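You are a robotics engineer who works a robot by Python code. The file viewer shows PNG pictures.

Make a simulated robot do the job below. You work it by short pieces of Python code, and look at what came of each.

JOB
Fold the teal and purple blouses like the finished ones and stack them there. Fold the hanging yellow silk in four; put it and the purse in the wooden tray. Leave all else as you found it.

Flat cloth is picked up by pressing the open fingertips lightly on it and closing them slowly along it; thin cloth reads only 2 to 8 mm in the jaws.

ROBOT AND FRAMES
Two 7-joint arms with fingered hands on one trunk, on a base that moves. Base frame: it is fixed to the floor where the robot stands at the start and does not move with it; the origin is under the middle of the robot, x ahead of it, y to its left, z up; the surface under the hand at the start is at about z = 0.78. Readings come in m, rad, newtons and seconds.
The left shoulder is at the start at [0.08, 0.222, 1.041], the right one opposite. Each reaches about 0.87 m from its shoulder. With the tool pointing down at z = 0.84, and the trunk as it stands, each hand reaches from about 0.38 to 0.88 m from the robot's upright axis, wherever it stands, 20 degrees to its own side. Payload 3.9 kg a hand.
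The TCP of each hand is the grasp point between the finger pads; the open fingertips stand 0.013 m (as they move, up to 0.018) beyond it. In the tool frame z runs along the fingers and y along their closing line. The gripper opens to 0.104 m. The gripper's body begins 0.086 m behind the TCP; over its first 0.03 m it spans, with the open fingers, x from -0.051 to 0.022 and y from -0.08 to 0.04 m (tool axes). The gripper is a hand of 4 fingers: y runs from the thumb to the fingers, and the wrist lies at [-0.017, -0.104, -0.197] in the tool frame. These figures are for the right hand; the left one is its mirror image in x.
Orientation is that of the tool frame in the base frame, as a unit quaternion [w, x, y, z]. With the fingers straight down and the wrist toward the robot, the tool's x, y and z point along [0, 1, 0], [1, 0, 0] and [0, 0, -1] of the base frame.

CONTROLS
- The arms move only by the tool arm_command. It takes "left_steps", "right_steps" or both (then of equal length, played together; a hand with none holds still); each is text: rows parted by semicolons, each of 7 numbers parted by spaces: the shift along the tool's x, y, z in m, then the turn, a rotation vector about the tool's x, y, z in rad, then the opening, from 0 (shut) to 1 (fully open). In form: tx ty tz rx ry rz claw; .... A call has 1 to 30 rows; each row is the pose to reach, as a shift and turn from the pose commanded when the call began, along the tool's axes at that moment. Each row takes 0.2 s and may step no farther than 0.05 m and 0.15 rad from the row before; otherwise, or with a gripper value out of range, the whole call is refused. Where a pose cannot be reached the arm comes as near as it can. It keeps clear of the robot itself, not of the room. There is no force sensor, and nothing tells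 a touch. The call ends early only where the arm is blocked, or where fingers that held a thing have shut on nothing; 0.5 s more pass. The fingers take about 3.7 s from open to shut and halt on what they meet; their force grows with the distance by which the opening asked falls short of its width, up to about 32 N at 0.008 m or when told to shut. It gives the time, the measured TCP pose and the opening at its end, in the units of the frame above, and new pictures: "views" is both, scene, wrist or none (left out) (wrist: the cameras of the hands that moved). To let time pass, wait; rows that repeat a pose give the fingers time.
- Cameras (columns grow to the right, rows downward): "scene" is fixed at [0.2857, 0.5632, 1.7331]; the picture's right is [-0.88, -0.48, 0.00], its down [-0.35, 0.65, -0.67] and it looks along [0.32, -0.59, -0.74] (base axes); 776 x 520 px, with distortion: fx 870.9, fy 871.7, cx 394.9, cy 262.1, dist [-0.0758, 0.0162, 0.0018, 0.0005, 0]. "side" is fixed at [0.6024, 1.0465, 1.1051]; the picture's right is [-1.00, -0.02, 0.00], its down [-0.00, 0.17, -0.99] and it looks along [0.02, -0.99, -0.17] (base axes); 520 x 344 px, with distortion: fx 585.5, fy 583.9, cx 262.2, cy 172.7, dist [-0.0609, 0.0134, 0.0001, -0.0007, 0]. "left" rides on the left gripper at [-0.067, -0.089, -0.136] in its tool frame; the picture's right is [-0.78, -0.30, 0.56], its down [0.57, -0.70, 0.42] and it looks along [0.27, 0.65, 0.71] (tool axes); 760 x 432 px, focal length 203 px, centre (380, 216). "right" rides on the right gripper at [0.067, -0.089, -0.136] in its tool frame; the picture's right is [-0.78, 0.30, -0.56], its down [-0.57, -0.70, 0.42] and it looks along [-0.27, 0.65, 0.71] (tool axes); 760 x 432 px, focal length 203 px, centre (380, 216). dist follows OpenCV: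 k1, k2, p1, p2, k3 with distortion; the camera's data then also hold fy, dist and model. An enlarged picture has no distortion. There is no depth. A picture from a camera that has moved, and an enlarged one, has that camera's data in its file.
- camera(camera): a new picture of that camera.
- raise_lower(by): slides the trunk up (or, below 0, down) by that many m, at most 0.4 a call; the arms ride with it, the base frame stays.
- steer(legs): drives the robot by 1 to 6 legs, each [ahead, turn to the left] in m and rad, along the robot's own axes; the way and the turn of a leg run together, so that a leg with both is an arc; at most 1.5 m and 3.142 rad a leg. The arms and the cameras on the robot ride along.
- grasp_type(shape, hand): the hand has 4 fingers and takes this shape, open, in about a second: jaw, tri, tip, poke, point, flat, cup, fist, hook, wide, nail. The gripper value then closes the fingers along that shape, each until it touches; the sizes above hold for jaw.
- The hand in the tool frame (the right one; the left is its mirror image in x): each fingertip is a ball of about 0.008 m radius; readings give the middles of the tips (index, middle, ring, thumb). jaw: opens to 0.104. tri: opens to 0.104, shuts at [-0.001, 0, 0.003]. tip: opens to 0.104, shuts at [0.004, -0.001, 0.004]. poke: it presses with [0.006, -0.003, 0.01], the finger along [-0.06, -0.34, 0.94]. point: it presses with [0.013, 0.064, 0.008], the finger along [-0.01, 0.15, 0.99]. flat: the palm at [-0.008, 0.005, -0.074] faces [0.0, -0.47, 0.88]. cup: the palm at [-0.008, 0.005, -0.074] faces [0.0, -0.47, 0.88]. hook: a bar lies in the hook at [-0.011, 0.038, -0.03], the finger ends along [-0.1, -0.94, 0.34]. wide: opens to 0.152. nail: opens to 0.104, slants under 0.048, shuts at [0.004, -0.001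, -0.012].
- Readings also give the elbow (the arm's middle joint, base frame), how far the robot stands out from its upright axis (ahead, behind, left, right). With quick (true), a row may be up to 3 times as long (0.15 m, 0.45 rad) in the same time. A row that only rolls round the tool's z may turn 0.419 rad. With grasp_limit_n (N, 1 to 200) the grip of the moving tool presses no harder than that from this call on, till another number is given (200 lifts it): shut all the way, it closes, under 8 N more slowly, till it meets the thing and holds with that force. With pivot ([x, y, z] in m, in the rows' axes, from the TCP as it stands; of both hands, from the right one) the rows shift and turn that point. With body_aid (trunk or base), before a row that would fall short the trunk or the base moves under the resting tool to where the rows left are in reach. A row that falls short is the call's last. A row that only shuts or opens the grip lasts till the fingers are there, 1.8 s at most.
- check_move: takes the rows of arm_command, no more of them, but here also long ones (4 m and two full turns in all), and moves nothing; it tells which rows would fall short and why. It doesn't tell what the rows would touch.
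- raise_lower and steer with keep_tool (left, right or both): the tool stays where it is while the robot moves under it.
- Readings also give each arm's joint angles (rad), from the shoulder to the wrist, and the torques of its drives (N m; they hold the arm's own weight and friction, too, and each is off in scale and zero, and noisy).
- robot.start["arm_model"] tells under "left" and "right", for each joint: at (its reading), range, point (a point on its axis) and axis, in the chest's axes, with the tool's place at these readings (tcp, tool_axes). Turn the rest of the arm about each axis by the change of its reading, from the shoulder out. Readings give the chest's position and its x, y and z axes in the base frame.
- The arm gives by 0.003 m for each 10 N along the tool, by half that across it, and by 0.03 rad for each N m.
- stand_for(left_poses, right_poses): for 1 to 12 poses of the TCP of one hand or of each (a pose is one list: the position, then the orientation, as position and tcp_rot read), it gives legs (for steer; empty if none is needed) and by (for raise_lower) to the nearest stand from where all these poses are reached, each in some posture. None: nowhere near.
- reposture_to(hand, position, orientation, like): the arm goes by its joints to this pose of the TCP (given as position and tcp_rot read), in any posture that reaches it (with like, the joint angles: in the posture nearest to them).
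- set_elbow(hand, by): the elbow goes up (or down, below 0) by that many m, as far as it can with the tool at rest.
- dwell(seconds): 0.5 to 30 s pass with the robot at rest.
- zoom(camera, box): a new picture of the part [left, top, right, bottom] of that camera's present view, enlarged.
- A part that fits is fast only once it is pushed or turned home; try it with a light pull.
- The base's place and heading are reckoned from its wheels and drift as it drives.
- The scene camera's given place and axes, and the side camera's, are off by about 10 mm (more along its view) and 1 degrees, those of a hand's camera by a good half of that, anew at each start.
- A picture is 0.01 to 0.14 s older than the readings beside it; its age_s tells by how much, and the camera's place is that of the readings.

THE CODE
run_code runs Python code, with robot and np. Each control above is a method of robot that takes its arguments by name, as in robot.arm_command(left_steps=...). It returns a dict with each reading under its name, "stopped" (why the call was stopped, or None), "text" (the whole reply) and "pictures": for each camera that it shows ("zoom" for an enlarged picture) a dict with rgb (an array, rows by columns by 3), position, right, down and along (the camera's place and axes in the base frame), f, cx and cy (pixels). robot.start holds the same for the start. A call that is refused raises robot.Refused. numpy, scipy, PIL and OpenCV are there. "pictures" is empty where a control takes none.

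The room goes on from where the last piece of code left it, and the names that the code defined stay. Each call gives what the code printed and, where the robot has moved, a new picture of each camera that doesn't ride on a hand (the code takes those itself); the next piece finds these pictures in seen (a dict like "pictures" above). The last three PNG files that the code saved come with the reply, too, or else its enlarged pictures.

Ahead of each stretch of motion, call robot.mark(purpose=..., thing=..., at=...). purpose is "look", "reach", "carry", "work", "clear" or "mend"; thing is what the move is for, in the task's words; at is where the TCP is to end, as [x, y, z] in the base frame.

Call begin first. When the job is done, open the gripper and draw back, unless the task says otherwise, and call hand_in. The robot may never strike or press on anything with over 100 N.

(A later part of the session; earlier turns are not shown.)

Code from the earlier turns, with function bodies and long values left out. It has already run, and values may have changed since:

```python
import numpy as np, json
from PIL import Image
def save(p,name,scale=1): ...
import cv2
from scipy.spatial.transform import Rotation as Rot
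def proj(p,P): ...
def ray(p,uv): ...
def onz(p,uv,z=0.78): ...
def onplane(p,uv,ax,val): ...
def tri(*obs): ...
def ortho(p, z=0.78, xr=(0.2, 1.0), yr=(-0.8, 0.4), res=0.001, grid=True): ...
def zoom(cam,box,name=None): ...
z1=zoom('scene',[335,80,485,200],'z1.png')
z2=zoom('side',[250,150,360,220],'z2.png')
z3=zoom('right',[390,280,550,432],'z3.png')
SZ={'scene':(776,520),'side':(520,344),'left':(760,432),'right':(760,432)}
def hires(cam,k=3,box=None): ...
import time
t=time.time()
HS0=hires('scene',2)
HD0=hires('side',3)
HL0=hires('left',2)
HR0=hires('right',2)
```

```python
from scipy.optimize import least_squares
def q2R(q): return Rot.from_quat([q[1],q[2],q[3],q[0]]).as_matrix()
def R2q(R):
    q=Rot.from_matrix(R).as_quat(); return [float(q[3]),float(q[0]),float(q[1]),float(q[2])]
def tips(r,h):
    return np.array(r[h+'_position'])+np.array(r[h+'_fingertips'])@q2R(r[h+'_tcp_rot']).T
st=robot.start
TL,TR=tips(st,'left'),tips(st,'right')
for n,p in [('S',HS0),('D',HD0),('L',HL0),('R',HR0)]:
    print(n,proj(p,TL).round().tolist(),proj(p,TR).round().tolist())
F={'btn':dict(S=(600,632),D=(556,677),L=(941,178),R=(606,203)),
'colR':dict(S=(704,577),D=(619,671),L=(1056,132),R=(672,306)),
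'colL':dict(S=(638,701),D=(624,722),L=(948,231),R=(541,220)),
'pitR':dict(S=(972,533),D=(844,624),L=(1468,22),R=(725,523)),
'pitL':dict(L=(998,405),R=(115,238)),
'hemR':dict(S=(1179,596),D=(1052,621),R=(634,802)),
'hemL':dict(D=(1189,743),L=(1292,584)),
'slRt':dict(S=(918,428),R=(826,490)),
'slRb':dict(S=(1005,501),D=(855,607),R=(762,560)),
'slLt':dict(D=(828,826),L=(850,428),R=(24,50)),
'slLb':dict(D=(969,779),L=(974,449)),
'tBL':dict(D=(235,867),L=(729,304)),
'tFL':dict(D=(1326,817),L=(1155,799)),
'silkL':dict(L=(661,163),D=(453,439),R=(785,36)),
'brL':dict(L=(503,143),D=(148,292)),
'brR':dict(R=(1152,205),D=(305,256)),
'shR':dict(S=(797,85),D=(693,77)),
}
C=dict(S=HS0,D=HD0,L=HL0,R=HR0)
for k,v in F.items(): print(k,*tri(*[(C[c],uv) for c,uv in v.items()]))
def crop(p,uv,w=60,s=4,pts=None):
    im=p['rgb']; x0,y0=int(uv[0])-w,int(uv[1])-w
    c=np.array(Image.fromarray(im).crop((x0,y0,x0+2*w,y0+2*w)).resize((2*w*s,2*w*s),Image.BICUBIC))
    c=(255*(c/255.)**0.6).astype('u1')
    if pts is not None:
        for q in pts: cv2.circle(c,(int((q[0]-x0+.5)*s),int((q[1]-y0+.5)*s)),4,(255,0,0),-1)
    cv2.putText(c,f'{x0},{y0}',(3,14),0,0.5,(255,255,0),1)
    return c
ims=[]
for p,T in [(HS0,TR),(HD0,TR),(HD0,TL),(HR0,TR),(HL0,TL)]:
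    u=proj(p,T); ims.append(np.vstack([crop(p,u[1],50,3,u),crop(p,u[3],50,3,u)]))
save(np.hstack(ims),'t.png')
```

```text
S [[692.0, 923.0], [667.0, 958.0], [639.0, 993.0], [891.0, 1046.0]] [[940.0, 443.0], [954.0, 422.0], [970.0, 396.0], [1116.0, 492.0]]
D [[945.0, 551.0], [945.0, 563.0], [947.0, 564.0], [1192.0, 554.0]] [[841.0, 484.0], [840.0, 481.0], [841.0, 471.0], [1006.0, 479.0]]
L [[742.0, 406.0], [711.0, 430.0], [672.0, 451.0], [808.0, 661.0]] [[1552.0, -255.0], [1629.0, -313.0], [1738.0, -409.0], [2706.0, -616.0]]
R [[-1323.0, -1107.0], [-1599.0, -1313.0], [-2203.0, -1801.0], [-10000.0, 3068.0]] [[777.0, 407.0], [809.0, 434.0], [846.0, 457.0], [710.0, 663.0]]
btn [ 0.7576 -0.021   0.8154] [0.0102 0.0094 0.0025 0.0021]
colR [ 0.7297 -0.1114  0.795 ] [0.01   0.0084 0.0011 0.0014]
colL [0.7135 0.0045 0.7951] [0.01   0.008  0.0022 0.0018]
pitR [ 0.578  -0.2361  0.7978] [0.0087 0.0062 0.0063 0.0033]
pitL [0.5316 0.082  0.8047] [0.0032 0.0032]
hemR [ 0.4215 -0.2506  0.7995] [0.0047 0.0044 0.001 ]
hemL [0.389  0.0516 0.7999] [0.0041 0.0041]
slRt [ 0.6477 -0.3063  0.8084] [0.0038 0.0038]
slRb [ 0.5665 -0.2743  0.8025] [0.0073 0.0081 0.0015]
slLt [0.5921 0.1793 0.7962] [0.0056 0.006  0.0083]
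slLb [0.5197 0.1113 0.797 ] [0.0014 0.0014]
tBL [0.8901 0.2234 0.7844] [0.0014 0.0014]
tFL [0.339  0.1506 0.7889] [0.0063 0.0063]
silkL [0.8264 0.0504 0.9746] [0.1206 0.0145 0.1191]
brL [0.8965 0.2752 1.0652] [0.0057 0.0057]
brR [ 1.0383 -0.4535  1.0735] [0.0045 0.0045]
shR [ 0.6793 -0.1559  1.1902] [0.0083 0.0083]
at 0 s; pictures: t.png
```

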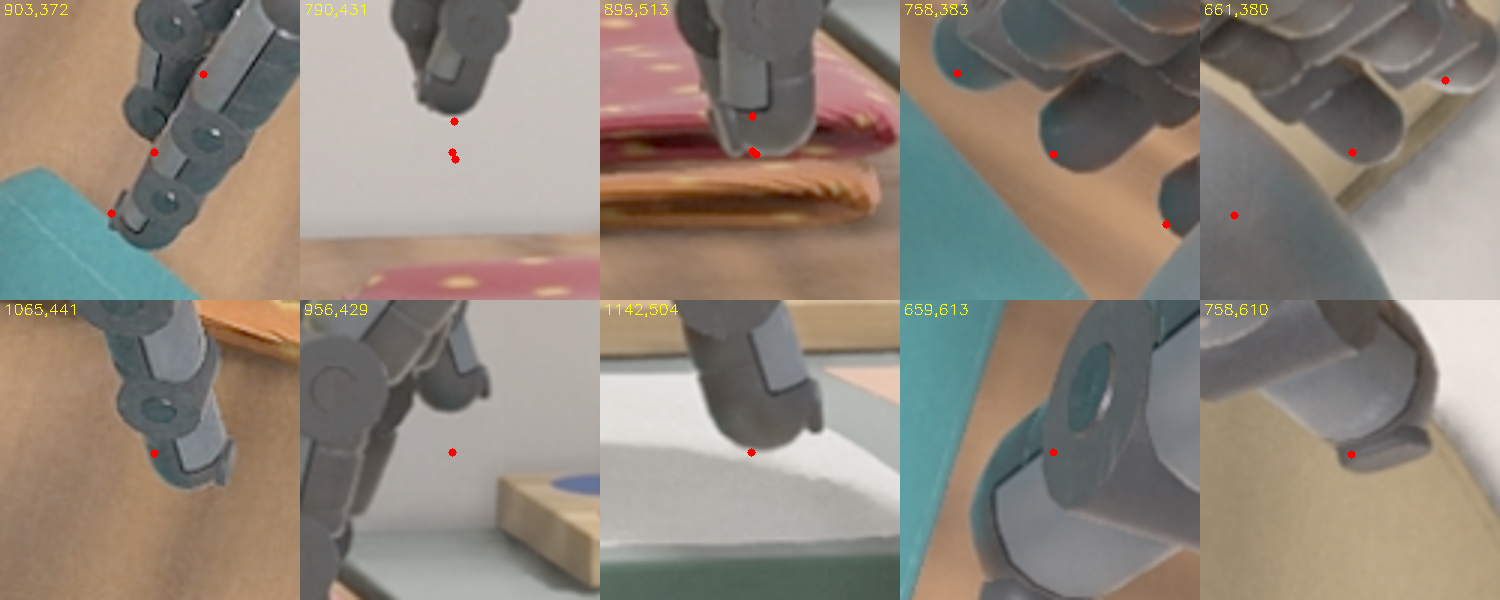

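```python
F['silkL'].pop('R',None)
known=[('S',TR[0],(953,445),3),('S',TR[3],(1128,493),3),('D',TR[0],(840,459),3),('D',TR[3],(1006,456),3),('D',TL[2],(952,551),5),('D',TL[3],(1195,539),4),
('R',TR[0],(782,400),3),('R',TR[1],(818,428),3),('R',TR[2],(856,451),4),('R',TR[3],(706,688),8),('L',TL[0],(748,398),3),('L',TL[1],(717,422),3),('L',TL[3],(818,638),8)]
def corr(p,c):
    # c: shift (3) and rotvec (3), both in camera axes
    A=np.stack([p['right'],p['down'],p['along']],1)
    U,_,Vt=np.linalg.svd(A); A=U@Vt
    B=A@Rot.from_rotvec(c[3:6]).as_matrix()
    q=dict(p); q['position']=p['position']+A@c[:3]; q['right'],q['down'],q['along']=B.T
    return q
names=list(F); X0=np.array([tri(*[(C[c],uv) for c,uv in F[k].items()])[0] for k in names])
flat=['colR','colL','pitR','pitL','hemR','hemL','slRt','slRb','slLt','slLb']
def resid(x):
    cs={c:corr(C[c],x[6*i:6*i+6]) for i,c in enumerate('SDLR')}
    zt=x[24]; X=x[25:].reshape(-1,3); r=[]
    for i,c in enumerate('SDLR'):
        s=[0.007,0.007,0.012,0.012,0.012,0.012] if c in 'SD' else [0.004,0.004,0.006,0.008,0.008,0.008]
        r+=list(x[6*i:6*i+6]/s)
    for k,P in zip(names,X):
        for c,uv in F[k].items(): r+=list((proj(cs[c],P)[0]-uv)/(2.0 if k not in('brL','brR','slRt','slLt','silkL') else 5))
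        if k in flat: r.append((P[2]-zt-0.004)/0.002)
        if k in('tBL','tFL'): r.append((P[2]-zt)/0.002)
    for c,P,uv,s in known: r+=list((proj(cs[c],P)[0]-uv)/s)
    return np.array(r)
sol=least_squares(resid,np.r_[np.zeros(24),0.79,X0.ravel()],loss='soft_l1')
CC={n:sol.x[6*i:6*i+6] for i,n in enumerate(['scene','side','left','right'])}
for k,v in CC.items(): print(k,v.round(4))
print('table',sol.x[24], 'rms',np.sqrt(np.mean(resid(sol.x)**2)), np.abs(resid(sol.x)).max())
for k,P in zip(names,sol.x[25:].reshape(-1,3)): print(k,P.round(4))
J=sol.jac; cov=np.linalg.inv(J.T@J); print('sd table',np.sqrt(cov[24,24]))
```

```text
scene [-0.0015 -0.0006 -0.0023  0.0029 -0.0065  0.0154]
side [ 0.0013 -0.0032  0.0145 -0.0141 -0.0003  0.0047]
left [-0.0025  0.0036 -0.0049 -0.0059 -0.0011  0.0061]
right [-0.0012  0.0015  0.0156 -0.0056 -0.0032  0.0058]
table 0.7820234500260945 rms 0.48981479450971843 2.6006776069915567
btn [ 0.765  -0.0255  0.8054]
colR [ 0.7363 -0.1166  0.7845]
colL [7.207e-01 6.000e-04 7.849e-01]
pitR [ 0.5829 -0.2418  0.7856]
pitL [0.5392 0.0823 0.7866]
hemR [ 0.428  -0.2548  0.7851]
hemL [0.3864 0.0499 0.7871]
slRt [ 0.6643 -0.321   0.7861]
slRb [ 0.5731 -0.2801  0.7877]
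slLt [0.5959 0.1812 0.786 ]
slLb [0.5196 0.1141 0.7874]
tBL [0.8854 0.2284 0.7821]
tFL [0.3366 0.1541 0.7813]
silkL [0.7824 0.172  0.9838]
brL [0.8891 0.2775 1.0623]
brR [ 1.0325 -0.454   1.0576]
shR [ 0.6847 -0.1716  1.1782]
sd table 0.00202498418527036
at 0 s; pictures: none, as the robot has not moved
```

```python
TH=np.radians(7.7); ZT=0.782
RT=Rot.from_euler('z',TH).as_matrix()
def W(u,v=None,z=None):
    p=np.array(u,float) if v is None else np.array([u,v,z],float)
    return p@RT.T
def T(p): return np.array(p,float)@RT
def fix(p,cam):
    """corrected camera, expressed in the table frame"""
    q=corr(p,CC[cam])
    for k in('position','right','down','along'): q[k]=T(q[k])
    return q
def pic(cam): return fix(robot.camera(camera=cam)['pictures'][cam],cam)
def hi(cam,k=3,box=None): return fix(hires(cam,k,box),cam)
def zm(cam,box): return fix(robot.zoom(camera=cam,box=[int(b) for b in box])['pictures']['zoom'],cam)
hs0,hd0,hl0,hr0=fix(HS0,'scene'),fix(HD0,'side'),fix(HL0,'left'),fix(HR0,'right')
for k,P in zip(names,sol.x[25:].reshape(-1,3)): print(k,T(P).round(4))
save(ortho(hs0,0.785,(0.25,0.95),(-0.9,0.2),0.0008),'a.png')
z3t=fix(z3,'right'); z2t=fix(z2,'side')
save(np.hstack([ortho(hr0,0.82,(0.33,0.63),(-0.7,-0.4),0.0005),ortho(hs0,0.82,(0.33,0.63),(-0.7,-0.4),0.0005)]),'b.png')
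zz=zm('side',[262,165,342,205]); save(zz,'c.png',2.5)
for n,uv in dict(redNL=(1217,443),orgNL=(1197,465),orgFL=(1024,430)).items(): print(n,onz(hs0,uv,0.81),onz(hs0,uv,0.79))
print('red near-left',tri((hs0,(1217,440)),(hr0,(872,830)),(hd0,(993,553))))
print('shelf L corner',onz(hs0,(468,567),1.178),'rod ends',onz(hs0,(190,452),1.19),onz(hs0,(528,45),1.19))
print('green table corner',tri((hs0,(1268,505)),(hd0,(1076,594))))
```

```text
btn [ 0.7547 -0.1277  0.8054]
colR [ 0.714  -0.2142  0.7845]
colL [ 0.7142 -0.096   0.7849]
pitR [ 0.5452 -0.3177  0.7856]
pitL [0.5454 0.0093 0.7866]
hemR [ 0.39   -0.3098  0.7851]
hemL [ 0.3896 -0.0023  0.7871]
slRt [ 0.6153 -0.4071  0.7861]
slRb [ 0.5305 -0.3544  0.7877]
slLt [0.6148 0.0997 0.786 ]
slLb [0.5302 0.0434 0.7874]
tBL [0.908  0.1077 0.7821]
tFL [0.3542 0.1076 0.7813]
silkL [0.7984 0.0656 0.9838]
brL [0.9183 0.1559 1.0623]
brR [ 0.9624 -0.5883  1.0576]
shR [ 0.6555 -0.2618  1.1782]
redNL [ 0.39395008 -0.44395813  0.81      ] [ 0.39469229 -0.46482479  0.79      ]
orgNL [ 0.40333077 -0.41639498  0.81      ] [ 0.40427574 -0.43666585  0.79      ]
orgFL [ 0.53275023 -0.40933889  0.81      ] [ 0.53649268 -0.42945724  0.79      ]
red near-left (array([ 0.3975, -0.4522,  0.8063]), array([0.0029, 0.0006, 0.0026]))
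shelf L corner [0.6638277 0.1192525 1.178    ] rod ends [0.80488765 0.10926248 1.19      ] [ 0.80687969 -0.23270366  1.19      ]
green table corner (array([ 0.3426, -0.4204,  0.7799]), array([0.0048, 0.0048]))
at 0 s; pictures: a.png, b.png, c.png
```

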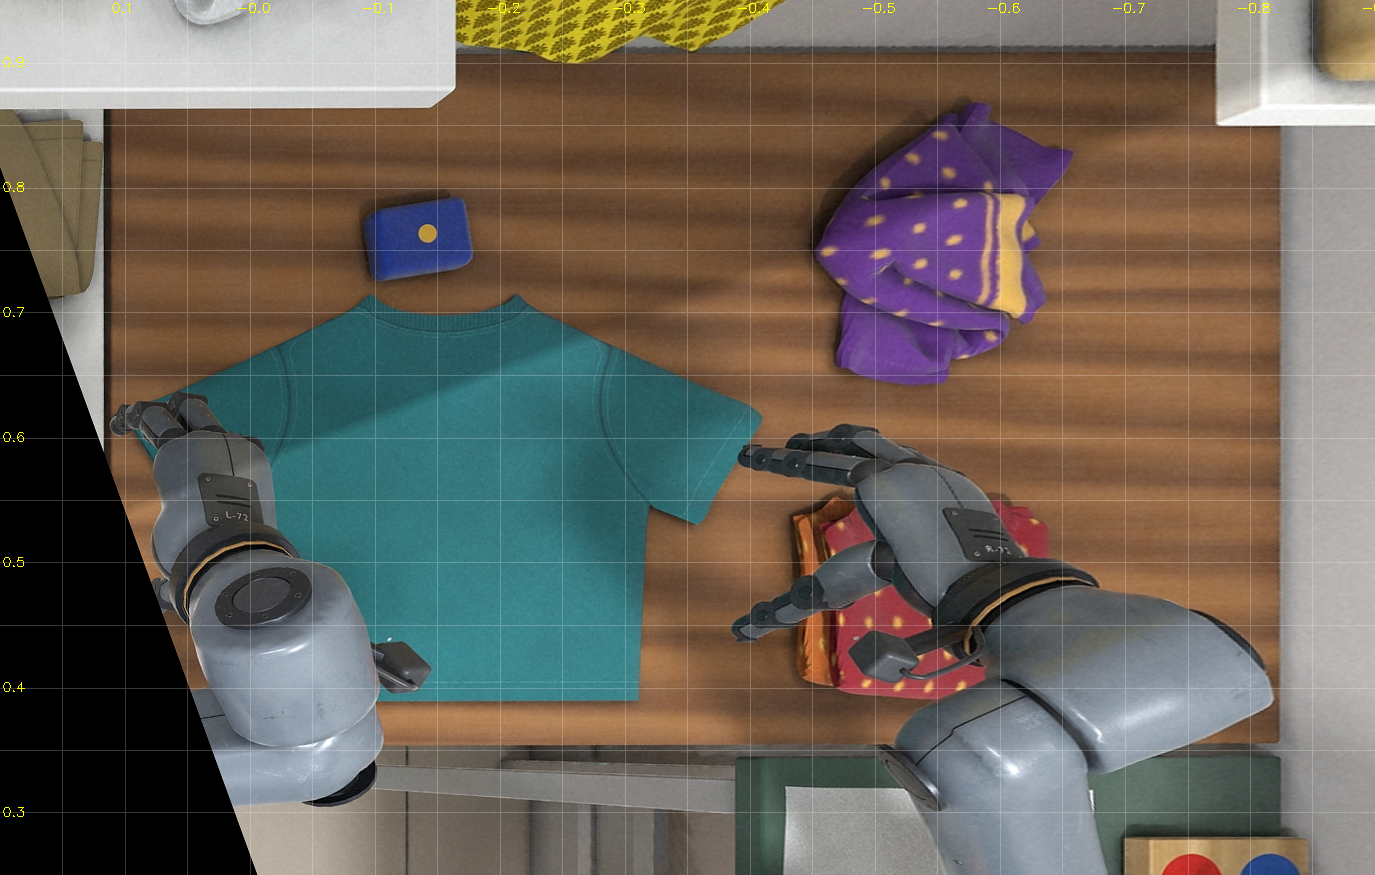

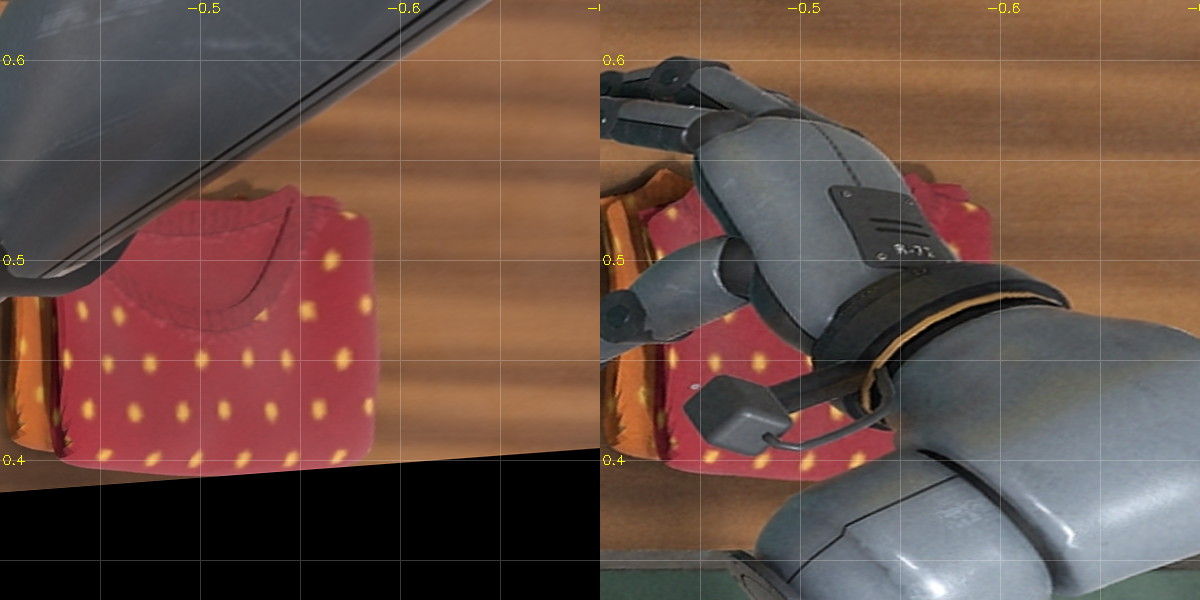

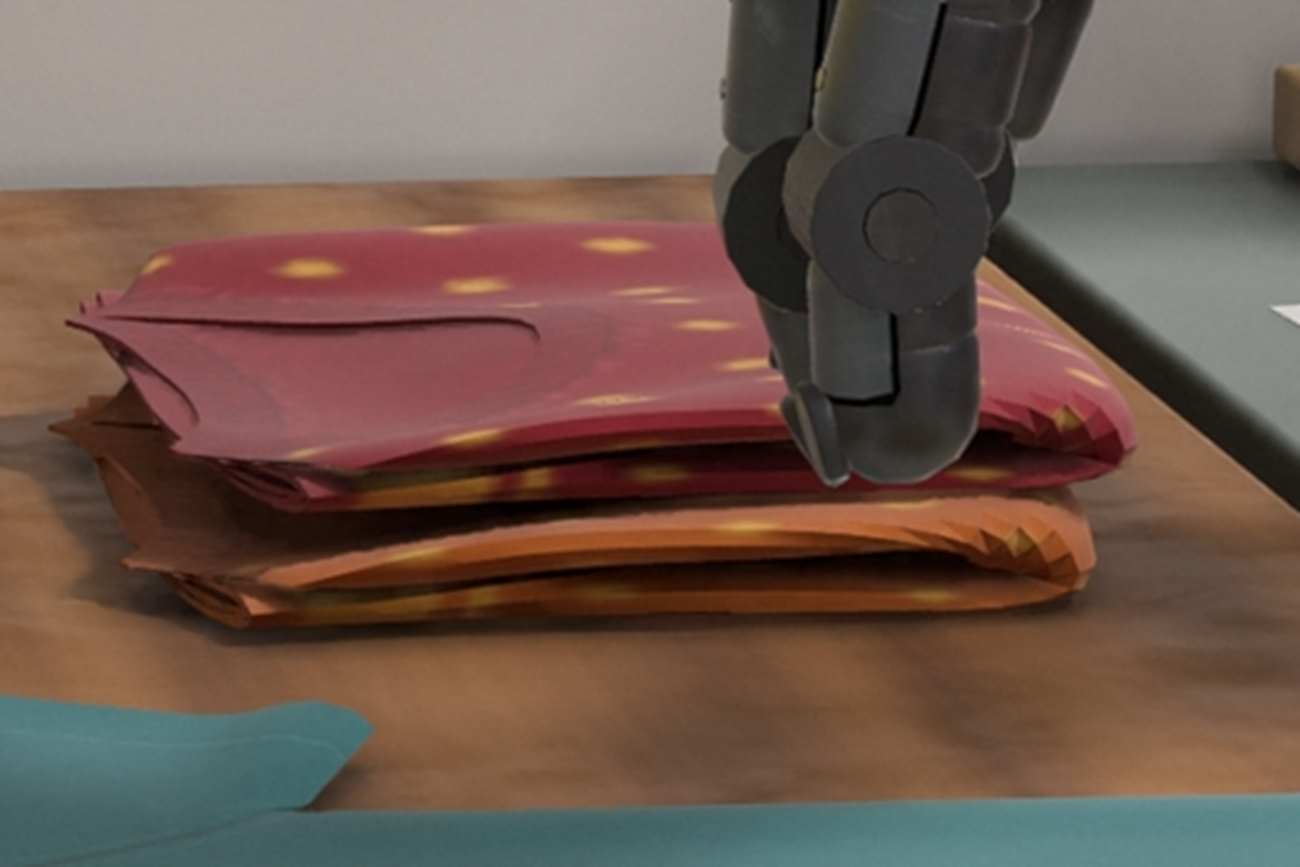

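```python
from scipy.interpolate import PchipInterpolator
from scipy.spatial.transform import RotationSpline, Slerp
AM=robot.start['arm_model']; ST=dict(robot.start)
R00=np.array([[0,1,0],[1,0,0],[0,0,-1.]]).T
def ori(yaw,pitch=0,roll=0):
    """table frame; yaw = direction thumb->fingers; pitch>0 tips lean toward the fingers' side; roll>0 tips lean toward tool x"""
    return Rot.from_euler('z',yaw,degrees=True).as_matrix()@R00@Rot.from_euler('y',roll,degrees=True).as_matrix()@Rot.from_euler('x',-pitch,degrees=True).as_matrix()
def rod(a,t):
    K=np.array([[0,-a[2],a[1]],[a[2],0,-a[0]],[-a[1],a[0],0]]); return np.eye(3)+np.sin(t)*K+(1-np.cos(t))*K@K
for h in AM:
    m=AM[h]; m['ax']=np.array(m['axis'])/np.linalg.norm(m['axis'],axis=1)[:,None]; m['pt']=np.array(m['point']); m['rg']=np.array(m['range'])
    U,_,Vt=np.linalg.svd(np.array(m['tool_axes']).T); m['R']=U@Vt
def fk(h,q):
    m=AM[h]; R=np.eye(3); t=np.zeros(3); pts=[]; axs=[]
    for i in range(7):
        pts.append(R@m['pt'][i]+t); axs.append(R@m['ax'][i])
        Ri=rod(m['ax'][i],q[i]-m['at'][i]); t=t+R@(m['pt'][i]-Ri@m['pt'][i]); R=R@Ri
    return R@np.array(m['tcp'])+t,R@m['R'],np.array(pts),np.array(axs)
def chest(dz=0,head=None,xy=None):
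    c=T(ST['chest position'])+[0,0,dz]; A=RT.T@np.array(ST['chest axes']).T
    if head is not None: A=Rot.from_euler('z',head,degrees=True).as_matrix()
    if xy is not None: c[:2]=xy
    return c,A
def ik(h,p,R,q0=None,ch=None,it=60,margin=0.03,w0=0.02):
    c,A=ch or chest(); pl=A.T@(np.array(p)-c); Rl=A.T@R; m=AM[h]
    q=np.array(ST[h+'_joint angles'] if q0 is None else q0,float); lo,hi_=m['rg'][:,0]+margin,m['rg'][:,1]-margin; q=np.clip(q,lo,hi_)
    for _ in range(it):
        x,Rx,pts,axs=fk(h,q); e=np.r_[pl-x,0.3*Rot.from_matrix(Rl@Rx.T).as_rotvec()]
        if np.linalg.norm(e)<2e-4: break
        J=np.vstack([np.cross(axs,x-pts).T,0.3*axs.T])
        d=np.minimum(q-lo,hi_-q); Wt=np.clip(d/0.4,0.02,1)
        g=J.T@e; Wt=np.where(((q-lo<hi_-q)&(g>0))|((q-lo>hi_-q)&(g<0)),1,Wt)
        dq=Wt*(J.T@np.linalg.solve((J*Wt)@J.T+1e-4*np.eye(6),e)); dq*=min(1,0.3/np.abs(dq).max()); q=np.clip(q+dq,lo,hi_)
    return q,np.linalg.norm(e),(A@pts.T).T+c
def pose(h,r=None):
    r=r or ST; return T(r[h+'_position']),RT.T@q2R(r[h+'_tcp_rot'])
def ypr(R):
    x=R[:,0]; yaw=np.degrees(np.arctan2(-x[0],x[1])); roll=np.degrees(np.arcsin(x[2])); M=ori(yaw,0,roll).T@R
    return np.round([yaw,-np.degrees(np.arctan2(M[2,1],M[1,1])),roll],1)
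print(pose('left')[0],ypr(pose('left')[1]),ypr(ori(20,30,10)),ori(0,30,0)[:,2],ori(0,0,30)[:,2])
def test(h,poses,ch=None,q=None):
    for p,o in poses:
        q,e,pts=ik(h,p,ori(*o),q,ch)
        print(h[0],p,o,'e %.3f'%e,q.round(2),'elb',pts[3].round(2),'wr',pts[5].round(2))
for dz in (0,0.12,0.22):
    print('dz',dz); ch=chest(dz)
    test('left',[((.595,.05,.8),(-60,)),((.595,-.07,.92),(-90,-20)),((.595,-.19,.81),(-120,-45))],ch)
    test('right',[((.425,-.02,.8),(30,)),((.425,-.07,.85),(10,)),((.425,-.13,.81),(0,0,20))],ch)
    test('right',[((.595,-.36,.8),(60,)),((.595,-.24,.92),(90,-20)),((.595,-.12,.81),(120,-45))],ch)
    test('left',[((.425,-.29,.8),(-30,)),((.425,-.24,.85),(-10,)),((.425,-.18,.81),(0,0,-20))],ch)
```

```text
[0.5053036  0.14439831 0.9441    ] [-7.9  0.3 -0.2] [20. 30. 10.] [ 0.5        0.        -0.8660254] [ 0.         0.5       -0.8660254]
dz 0
l (0.595, 0.05, 0.8) (-60,) e 0.000 [ 0.6   0.8  -0.48  1.93  1.12 -1.3  -0.08] elb [0.3  0.37 0.89] wr [0.56 0.15 1.  ]
l (0.595, -0.07, 0.92) (-90, -20) e 0.000 [ 1.3   0.49 -0.73  1.41  1.39 -1.73 -0.37] elb [0.41 0.22 1.01] wr [ 0.61 -0.04  1.14]
l (0.595, -0.19, 0.81) (-120, -45) e 0.004 [ 1.71 -0.27 -1.4   0.3   1.58 -1.54 -1.07] elb [0.33 0.   1.05] wr [ 0.57 -0.25  1.02]
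r (0.425, -0.02, 0.8) (30,) e 0.000 [ 0.76  0.72 -1.05  2.38  0.55 -1.44  0.91] elb [ 0.23 -0.4   0.89] wr [ 0.34 -0.09  1.  ]
r (0.425, -0.07, 0.85) (10,) e 0.000 [ 0.77  0.76 -0.93  2.48  0.57 -1.72  1.18] elb [ 0.23 -0.41  0.9 ] wr [ 0.33 -0.1   1.05]
r (0.425, -0.13, 0.81) (0, 0, 20) e 0.000 [ 0.05  0.29 -0.45  2.48  0.27 -1.65  0.69] elb [ 0.07 -0.3   0.76] wr [ 0.32 -0.21  0.99]
r (0.595, -0.36, 0.8) (60,) e 0.000 [ 0.73  0.9  -0.37  1.43  1.53 -1.43 -0.8 ] elb [ 0.21 -0.45  0.93] wr [ 0.56 -0.46  1.  ]
r (0.595, -0.24, 0.92) (90, -20) e 0.000 [ 1.21  0.72 -0.63  1.39  1.51 -1.84 -0.86] elb [ 0.3  -0.38  1.01] wr [ 0.61 -0.27  1.14]
r (0.595, -0.12, 0.81) (120, -45) e 0.000 [ 1.23  0.43 -1.04  1.46  1.15 -1.78 -1.07] elb [ 0.33 -0.3   0.98] wr [ 0.58 -0.06  1.02]
l (0.425, -0.29, 0.8) (-30,) e 0.000 [ 1.19  0.11 -1.27  1.7   0.54 -1.52  1.34] elb [0.37 0.12 0.94] wr [ 0.34 -0.22  1.  ]
l (0.425, -0.24, 0.85) (-10,) e 0.000 [ 1.2   0.14 -1.17  1.83  0.55 -1.87  1.6 ] elb [0.38 0.13 0.94] wr [ 0.32 -0.21  1.05]
l (0.425, -0.18, 0.81) (0, 0, -20) e 0.000 [ 0.87  0.4  -1.2   2.16  0.27 -1.69  1.85] elb [0.35 0.23 0.88] wr [ 0.32 -0.1   0.99]
dz 0.12
l (0.595, 0.05, 0.8) (-60,) e 0.000 [ 0.5   0.77 -0.65  1.79  1.02 -1.05 -0.17] elb [0.28 0.36 0.98] wr [0.56 0.15 1.  ]
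l (0.595, -0.07, 0.92) (-90, -20) e 0.000 [ 1.12  0.48 -0.85  1.44  1.28 -1.54 -0.42] elb [0.39 0.23 1.08] wr [ 0.61 -0.04  1.14]
l (0.595, -0.19, 0.81) (-120, -45) e 0.019 [ 1.51 -0.37 -1.56  0.1   1.58 -1.34 -1.13] elb [0.32 0.01 1.11] wr [ 0.56 -0.24  1.03]
r (0.425, -0.02, 0.8) (30,) e 0.000 [ 0.56  0.68 -1.21  2.18  0.27 -1.2   0.87] elb [ 0.19 -0.4   0.97] wr [ 0.34 -0.09  1.  ]
r (0.425, -0.07, 0.85) (10,) e 0.000 [ 0.51  0.72 -1.1   2.33  0.2  -1.48  1.11] elb [ 0.17 -0.41  0.97] wr [ 0.33 -0.1   1.05]
r (0.425, -0.13, 0.81) (0, 0, 20) e 0.000 [ 0.17  0.96 -0.87  2.33  0.26 -0.99  1.24] elb [ 0.07 -0.46  0.98] wr [ 0.32 -0.21  0.99]
r (0.595, -0.36, 0.8) (60,) e 0.000 [ 0.66  0.82 -0.5   1.27  1.51 -1.24 -0.97] elb [ 0.21 -0.43  1.02] wr [ 0.56 -0.46  1.  ]
r (0.595, -0.24, 0.92) (90, -20) e 0.000 [ 1.04  0.71 -0.74  1.42  1.43 -1.64 -0.93] elb [ 0.28 -0.39  1.08] wr [ 0.61 -0.27  1.14]
r (0.595, -0.12, 0.81) (120, -45) e 0.000 [ 1.12  0.37 -1.2   1.33  1.04 -1.55 -1.09] elb [ 0.32 -0.29  1.06] wr [ 0.58 -0.06  1.02]
l (0.425, -0.29, 0.8) (-30,) e 0.000 [ 0.98  0.06 -1.41  1.52  0.32 -1.33  1.34] elb [0.34 0.13 1.  ] wr [ 0.34 -0.22  1.  ]
l (0.425, -0.24, 0.85) (-10,) e 0.000 [ 0.94  0.09 -1.31  1.7   0.27 -1.7   1.57] elb [0.34 0.14 0.99] wr [ 0.32 -0.21  1.05]
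l (0.425, -0.18, 0.81) (0, 0, -20) e 0.000 [ 0.66  0.39 -1.33  1.96  0.02 -1.44  1.85] elb [0.3  0.25 0.95] wr [ 0.32 -0.1   0.99]
dz 0.22
l (0.595, 0.05, 0.8) (-60,) e 0.000 [ 0.46  0.68 -0.76  1.57  0.98 -0.85 -0.28] elb [0.27 0.34 1.06] wr [0.56 0.15 1.  ]
l (0.595, -0.07, 0.92) (-90, -20) e 0.000 [ 1.02  0.42 -0.95  1.33  1.19 -1.38 -0.49] elb [0.38 0.22 1.14] wr [ 0.61 -0.04  1.14]
l (0.595, -0.19, 0.81) (-120, -45) e 0.056 [ 1.3  -0.37 -1.74  0.13  1.61 -1.2  -1.09] elb [0.32 0.03 1.17] wr [ 0.55 -0.2   1.03]
r (0.425, -0.02, 0.8) (30,) e 0.000 [ 0.44  0.61 -1.28  1.92  0.1  -0.97  0.87] elb [ 0.16 -0.38  1.04] wr [ 0.34 -0.09  1.  ]
r (0.425, -0.07, 0.85) (10,) e 0.000 [ 0.34  0.66 -1.16  2.1  -0.   -1.25  1.09] elb [ 0.13 -0.39  1.03] wr [ 0.33 -0.1   1.05]
r (0.425, -0.13, 0.81) (0, 0, 20) e 0.000 [ 0.11  0.85 -0.97  2.05  0.08 -0.77  1.26] elb [ 0.06 -0.43  1.05] wr [ 0.32 -0.21  0.99]
r (0.595, -0.36, 0.8) (60,) e 0.000 [ 0.7   0.68 -0.6   0.97  1.55 -1.1  -1.19] elb [ 0.23 -0.4   1.1 ] wr [ 0.56 -0.46  1.  ]
r (0.595, -0.24, 0.92) (90, -20) e 0.000 [ 0.95  0.66 -0.86  1.32  1.37 -1.46 -1.01] elb [ 0.28 -0.38  1.15] wr [ 0.61 -0.27  1.14]
r (0.595, -0.12, 0.81) (120, -45) e 0.000 [ 1.04  0.23 -1.31  1.06  0.99 -1.34 -1.15] elb [ 0.31 -0.26  1.12] wr [ 0.58 -0.06  1.02]
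l (0.425, -0.29, 0.8) (-30,) e 0.000 [ 0.83 -0.04 -1.48  1.24  0.16 -1.12  1.36] elb [0.3  0.12 1.06] wr [ 0.34 -0.22  1.  ]
l (0.425, -0.24, 0.85) (-10,) e 0.000 [ 0.76  0.04 -1.39  1.48  0.09 -1.5   1.56] elb [0.3  0.14 1.05] wr [ 0.32 -0.21  1.05]
l (0.425, -0.18, 0.81) (0, 0, -20) e 0.000 [ 0.52  0.33 -1.38  1.69 -0.15 -1.21  1.88] elb [0.26 0.24 1.02] wr [ 0.32 -0.1   0.99]
at 0 s; pictures: none, as the robot has not moved
```

```python
HANDS=('left','right')
def meas(h):
    p,R=pose(h); return np.r_[p,ypr(R),ST[h+'_finger_gap']]
CMD={h:np.r_[pose(h)[0],-7.7,0,0,0.104] for h in HANDS}
def upd(r):
    for k,v in r.items():
        if k not in('pictures','text'): ST[k]=v
def path(h,keys,n):
    """keys: (t,u,v,z,yaw,pitch,roll,gap); None keeps the former value"""
    ts=[0.]; vs=[CMD[h].copy()]
    for k in keys:
        v=vs[-1].copy()
        for i,x in enumerate(k[1:]):
            if x is not None: v[i]=x
        ts.append(k[0]); vs.append(v)
    ts=np.array([-0.3]+ts+[ts[-1]+0.3]); vs=np.array([vs[0]]+vs+[vs[-1]])
    return PchipInterpolator(ts,vs)(np.minimum(np.arange(1,n+1)*0.2,ts[-2]))
def rows(h,P,c=None):
    c=CMD[h] if c is None else c; R0=ori(*c[3:6]); out=[]; mx=[0,0]; pp,pR=c[:3],R0
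    for s in P:
        R=ori(*s[3:6]); d=R0.T@(s[:3]-c[:3]); rv=Rot.from_matrix(R0.T@R).as_rotvec()
        mx=[max(mx[0],np.linalg.norm(s[:3]-pp)),max(mx[1],Rot.from_matrix(pR.T@R).magnitude())]; pp,pR=s[:3],R
        out.append(' '.join('%.5f'%x for x in np.r_[d,rv,np.clip(s[6]/0.104,0,1)]))
    return '; '.join(out),mx
def state(hs=HANDS,tq=True):
    for h in hs:
        m=meas(h); e=m-CMD[h]; e[3]=(e[3]+180)%360-180
        tp=T(tips(ST,h))
        print(h[0],'pos',m[:3].round(4),'ypr',m[3:6],'gap',m[6],'err',(e[:3]*1000).round(1),e[3:6].round(1),'tipz',tp[:,2].round(4))
        if tq: print('   q',np.round(ST[h+'_joint angles'],2),'tq',ST[h+'_joint torques'],'elb',T(ST[h+'_elbow']).round(2))
def go(L=None,R=None,check=False,quiet=False,raw=False,**kw):
    K={h:k for h,k in zip(HANDS,(L,R)) if k is not None}
    if raw: P={h:np.array(k,float) for h,k in K.items()}; n=len(next(iter(P.values())))
    else:
        n=int(round(max(k[-1][0] for k in K.values())/0.2)); P={h:path(h,k,n) for h,k in K.items()}
    if check:
        a={}
        for h in P:
            s,mx=rows(h,P[h]); print(h,n,'rows, max step',np.round(mx,3))
            idx=np.unique(np.linspace(0,n-1,min(n,30)).round().astype(int)); a[h+'_steps']=rows(h,P[h][idx])[0]
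        print(robot.check_move(**a)['text']); return P
    lim=(0.15,0.45) if kw.get('quick') else (0.05,0.15)
    for h in P:
        mx=rows(h,P[h])[1]
        assert mx[0]<=lim[0] and mx[1]<=lim[1],(h,mx)
    for i in range(0,n,30):
        r=robot.arm_command(**{h+'_steps':rows(h,P[h][i:i+30])[0] for h in P},views='none',**kw); upd(r)
        if r['stopped']:
            print('STOPPED',r['stopped']); print(r['text'])
            for h in P:
                m=meas(h); m[3]=CMD[h][3]+(m[3]-CMD[h][3]+180)%360-180; m[6]=P[h][min(i+29,n-1)][6]; CMD[h]=m
            return r
        for h in P: CMD[h]=P[h][i:i+30][-1].copy()
    if not quiet: state(list(P))
    return r
def mark(purpose,thing,at): robot.mark(purpose=purpose,thing=thing,at=[round(float(x),3) for x in W(at)])
ch=chest(0.1)
test('right',[((.4245,-.017,.8),(0,)),((.4245,-.017,.8),(10,)),((.425,-.07,.85),(0,0,10)),((.425,-.13,.815),(0,0,30))],ch)
test('left',[((.601,.049,.8),(-57,)),((.60,-.07,.92),(-85,-15)),((.60,-.185,.81),(-105,-20))],ch)
mark('reach','teal blouse',(0.601,0.049,0.82))
r=robot.raise_lower(by=0.1,keep_tool='both'); upd(r); print(r['text']); state()
L=[(1.2,0.585,0.07,0.87,-45,0,0,0.06),(2.2,0.601,0.049,0.82,-57,0,0,0.045)]
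R=[(1.2,0.44,-0.08,0.88,0,0,0,0.06),(2.2,0.4245,-0.017,0.82,3,0,0,0.045)]
go(L,R,check=True);
```

```text
r (0.4245, -0.017, 0.8) (0,) e 0.000 [ 0.72  0.59 -1.36  2.17  0.16 -1.59  1.49] elb [ 0.23 -0.37  0.96] wr [ 0.32 -0.03  1.  ]
r (0.4245, -0.017, 0.8) (10,) e 0.000 [ 0.74  0.66 -1.36  2.2   0.21 -1.44  1.36] elb [ 0.23 -0.39  0.97] wr [ 0.32 -0.05  1.  ]
r (0.425, -0.07, 0.85) (0, 0, 10) e 0.000 [ 0.63  0.88 -1.16  2.4   0.29 -1.4   1.47] elb [ 0.19 -0.44  0.99] wr [ 0.32 -0.12  1.04]
r (0.425, -0.13, 0.815) (0, 0, 30) e 0.000 [ 0.29  1.2  -0.97  2.37  0.34 -0.71  1.49] elb [ 0.08 -0.5   1.03] wr [ 0.32 -0.24  0.98]
l (0.601, 0.049, 0.8) (-57,) e 0.000 [ 0.51  0.77 -0.63  1.82  0.99 -1.08 -0.09] elb [0.28 0.36 0.97] wr [0.56 0.15 1.  ]
l (0.6, -0.07, 0.92) (-85, -15) e 0.000 [ 1.1   0.52 -0.79  1.49  1.29 -1.51 -0.34] elb [0.39 0.24 1.06] wr [ 0.61 -0.02  1.14]
l (0.6, -0.185, 0.81) (-105, -20) e 0.000 [ 1.32 -0.01 -1.    0.68  1.33 -1.33 -0.87] elb [0.37 0.08 1.07] wr [ 0.62 -0.16  1.03]
time_s: 2.1
left_position: [0.4812, 0.2112, 0.9433]
left_tcp_rot: [0.002, 0.707, 0.707, 0.001]
left_finger_gap: 0.1037
left_shape: jaw
left_fingertips: [[-0.0118, 0.0586, 0.003], [0.0106, 0.0601, 0.0044], [0.035, 0.0611, -0.0001], [-0.0004, -0.0596, 0.0011]]
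left_joint angles: [0.225, 0.876, -0.291, 2.47, 0.557, -1.676, 0.857]
left_joint torques: [11.22, 5.02, 3.15, 2.77, -1.38, 0.64, -0.07]
left_elbow: [0.1581, 0.436, 0.9598]
right_position: [0.5267, -0.2097, 0.9163]
right_tcp_rot: [-0.003, 0.706, 0.708, -0.001]
right_finger_gap: 0.1037
right_shape: jaw
right_fingertips: [[0.012, 0.0593, 0.0025], [-0.0116, 0.0597, 0.0042], [-0.0351, 0.0596, -0.0003], [-0.0001, -0.0598, 0.0015]]
right_joint angles: [0.344, 0.981, -0.438, 2.306, 0.602, -1.501, 0.92]
right_joint torques: [11.27, 6.54, 5.65, 3.34, -1.55, 0.51, 0.06]
right_elbow: [0.1811, -0.4491, 0.991]
trunk travel left (down, up): [-0.592, 0.348]
robot x, y, heading: [-0.0007, -0.001, 0.006]
stands out: [0.6, 0.24, 0.51, 0.53]
chest position: [0.0002, -0.0, 1.1394]
chest axes: [[1.0, 0.0, 0.0001], [0.0, 1.0, 0.0], [-0.0001, 0.0, 1.0]]
l pos [0.5052 0.1448 0.9433] ypr [-7.7  0.2 -0.1] gap 0.1037 err [-0.1  0.4 -0.8] [ 0.   0.2 -0.1] tipz [0.9406 0.9391 0.9436 0.9419]
   q [ 0.22  0.88 -0.29  2.47  0.56 -1.68  0.86] tq [11.22, 5.02, 3.15, 2.77, -1.38, 0.64, -0.07] elb [0.22 0.41 0.96]
r pos [ 0.4939 -0.2784  0.9163] ypr [-7.5 -0.3  0.2] gap 0.1037 err [ 0.  -0.4 -0.5] [ 0.2 -0.3  0.2] tipz [0.9135 0.9117 0.9162 0.9151]
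   q [ 0.34  0.98 -0.44  2.31  0.6  -1.5   0.92] tq [11.27, 6.54, 5.65, 3.34, -1.55, 0.51, 0.06] elb [ 0.12 -0.47  0.99]
left 11 rows, max step [0.03  0.148]
right 11 rows, max step [0.047 0.03 ]
every row is in reach
left fingertips at the last pose, as now bent (base frame): [[0.619, 0.076, 0.818], [0.637, 0.09, 0.817], [0.655, 0.106, 0.821], [0.55, 0.174, 0.82]]
right fingertips at the last pose, as now bent (base frame): [[0.477, 0.063, 0.818], [0.483, 0.04, 0.817], [0.487, 0.017, 0.821], [0.363, 0.028, 0.821]]
at 2 s; pictures: scene, side
```

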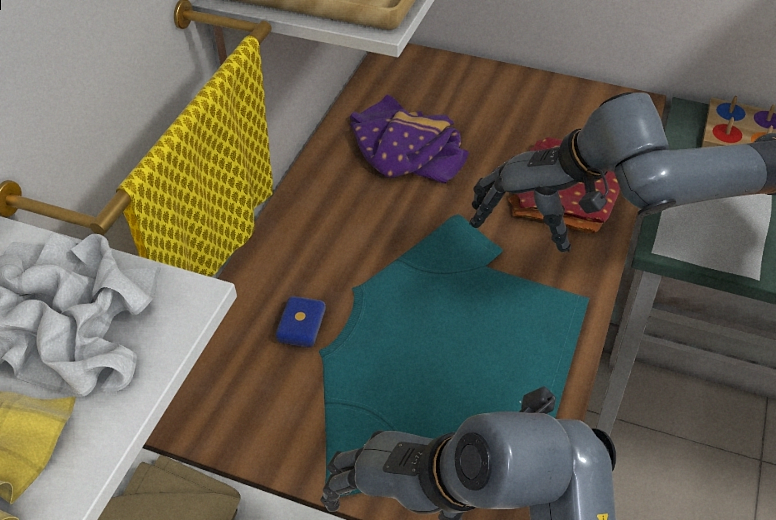

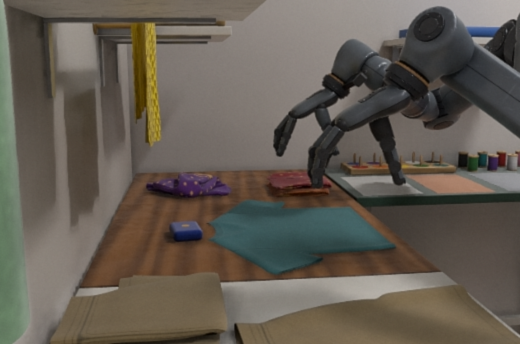

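```python
L=[(1.4,0.585,0.07,0.87,-43,0,0,0.062),(2.4,0.601,0.049,0.815,-57,0,0,0.045)]
R=[(1.4,0.44,-0.08,0.87,0,0,0,0.062),(2.4,0.4245,-0.017,0.815,3,0,0,0.045)]
go(L,R)
print(ST['left_fingertips'],ST['right_fingertips'])
def draw(p,hs=HANDS,extra=None):
    im=p['rgb'].copy()
    for h in hs:
        for u in proj(p,T(tips(ST,h))):
            if np.abs(u).max()<5000: cv2.circle(im,(int(u[0]),int(u[1])),3,(255,0,0),-1)
    if extra is not None:
        for u in proj(p,extra):
            if np.abs(u).max()<5000: cv2.circle(im,(int(u[0]),int(u[1])),3,(255,255,0),-1)
    return im
def gam(im,g=0.75): return (255*(im/255.)**g).astype('u1')
def around(cam,P,w=0.25):
    p=pic(cam); c=proj(p,P)[0]; d=np.dot(np.array(P)-p['position'],p['along']); Wd,H=SZ[cam]
    hw=min(Wd/2,p['f']*w/d/2); hh=hw*H/Wd
    cx=np.clip(c[0],hw,Wd-hw); cy=np.clip(c[1],hh,H-hh)
    return zm(cam,[cx-hw,cy-hh,cx+hw,cy+hh])
def grid(ims,name,cols=2,w=760):
    ims=[cv2.resize(i,(w,int(i.shape[0]*w/i.shape[1])),interpolation=cv2.INTER_CUBIC) for i in ims]
    rs=[]
    for i in range(0,len(ims),cols):
        r=ims[i:i+cols]; H=max(x.shape[0] for x in r); r=[np.pad(x,((0,H-x.shape[0]),(0,0),(0,0))) for x in r]
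        while len(r)<cols: r.append(np.zeros_like(r[0]))
        rs.append(np.hstack(r))
    save(np.vstack(rs),name)
def closeups(name='g.png',hs=HANDS,w=0.22,dots=False):
    ims=[]
    for cam in ('side',None):
        for h in hs:
            p=around(cam or h,pose(h)[0]+[0,0,0.0 if cam is None else 0.015],w); ims.append(gam(draw(p) if dots else p['rgb']))
    grid(ims,name)
closeups(dots=True)
```

```text
l pos [0.6012 0.0489 0.8156] ypr [-57.    0.2   0.3] gap 0.0428 err [ 0.2 -0.1  0.6] [0.  0.2 0.3] tipz [0.8117 0.8117 0.8149 0.8126]
   q [ 0.5   0.74 -0.57  1.84  0.97 -1.14 -0.1 ] tq [16.12, 4.43, 3.84, 3.51, -0.93, 1.12, -0.11] elb [0.28 0.36 0.96]
r pos [ 0.4232 -0.0171  0.8161] ypr [ 3.4 -0.3  0. ] gap 0.0446 err [-1.3 -0.1  1.1] [ 0.4 -0.3  0. ] tipz [0.8123 0.8119 0.816  0.813 ]
   q [ 0.55  0.5  -1.19  2.18  0.08 -1.62  1.24] tq [10.5, -2.25, 4.2, 4.85, -1.65, 0.48, 0.01] elb [ 0.19 -0.35  0.92]
[[-0.0093, 0.0295, 0.004], [0.0112, 0.0289, 0.0041], [0.032, 0.0312, 0.001], [0.0006, -0.0306, 0.0029]] [[0.009, 0.0302, 0.0036], [-0.0108, 0.0301, 0.004], [-0.0318, 0.0315, -0.0001], [-0.0005, -0.0308, 0.0033]]
at 5 s; pictures: scene, side, g.png
```

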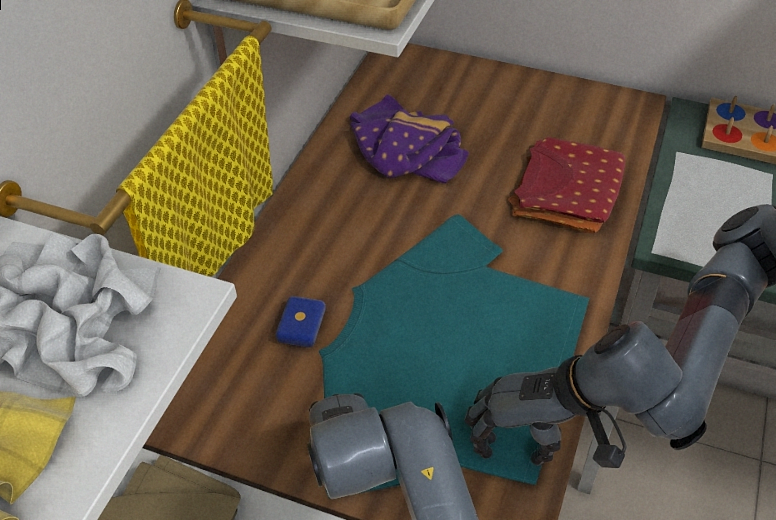

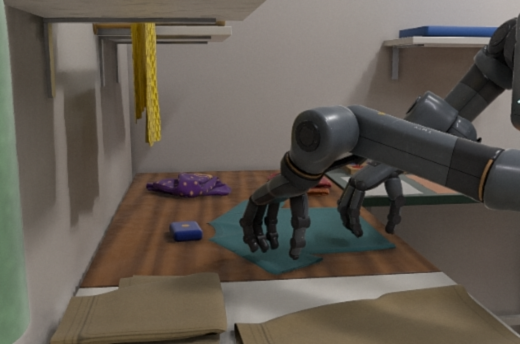

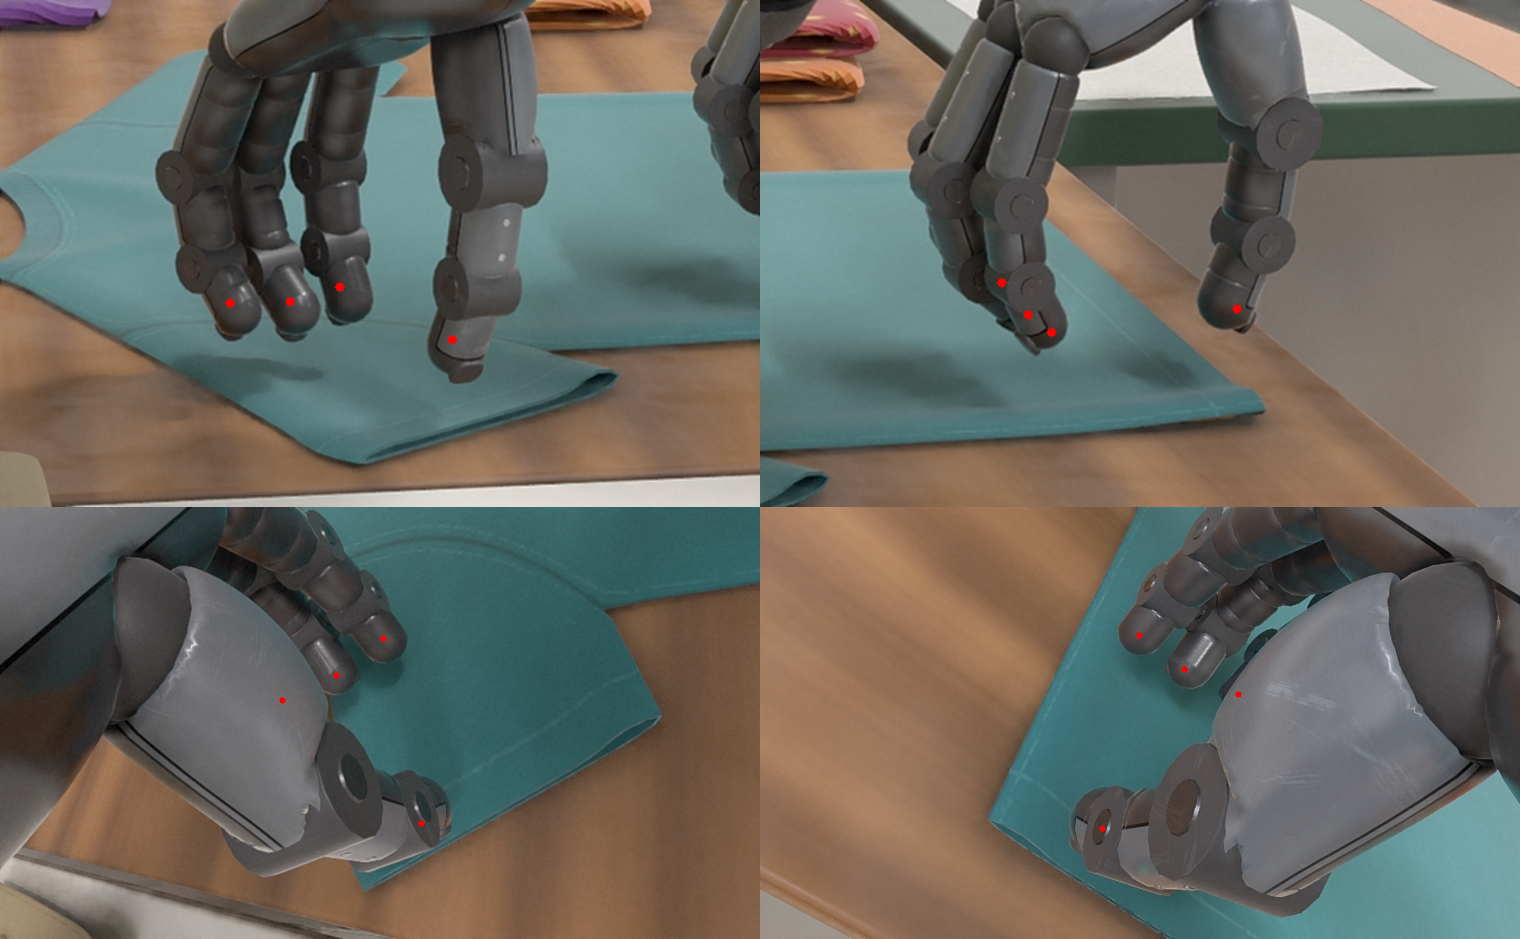

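```python
def top(p,c,w=0.2,z=0.785,px=600,hs=()):
    res=w/px; xr=(c[0]-w/2,c[0]+w/2); yr=(c[1]-w/2,c[1]+w/2)
    im=gam(ortho(p,z,xr,yr,res))
    for h in hs:
        for t in T(tips(ST,h)): cv2.circle(im,(int((yr[1]-t[1])/res),int((xr[1]-t[0])/res)),int(0.008/res),(255,0,0),1)
    return im[:px,:px]
pl=around('left',pose('left')[0],0.3); pr=around('right',pose('right')[0],0.3)
ps=around('scene',(0.47,-0.53,0.81),0.36); STACK0=ps
grid([top(pl,(0.58,0.05),hs=['left']),top(pr,(0.45,-0.0),hs=['right']),top(ps,(0.47,-0.52),0.26,0.814),gam(ps['rgb'])],'g.png',2,700)
```

```text
at 5 s; pictures: g.png
```

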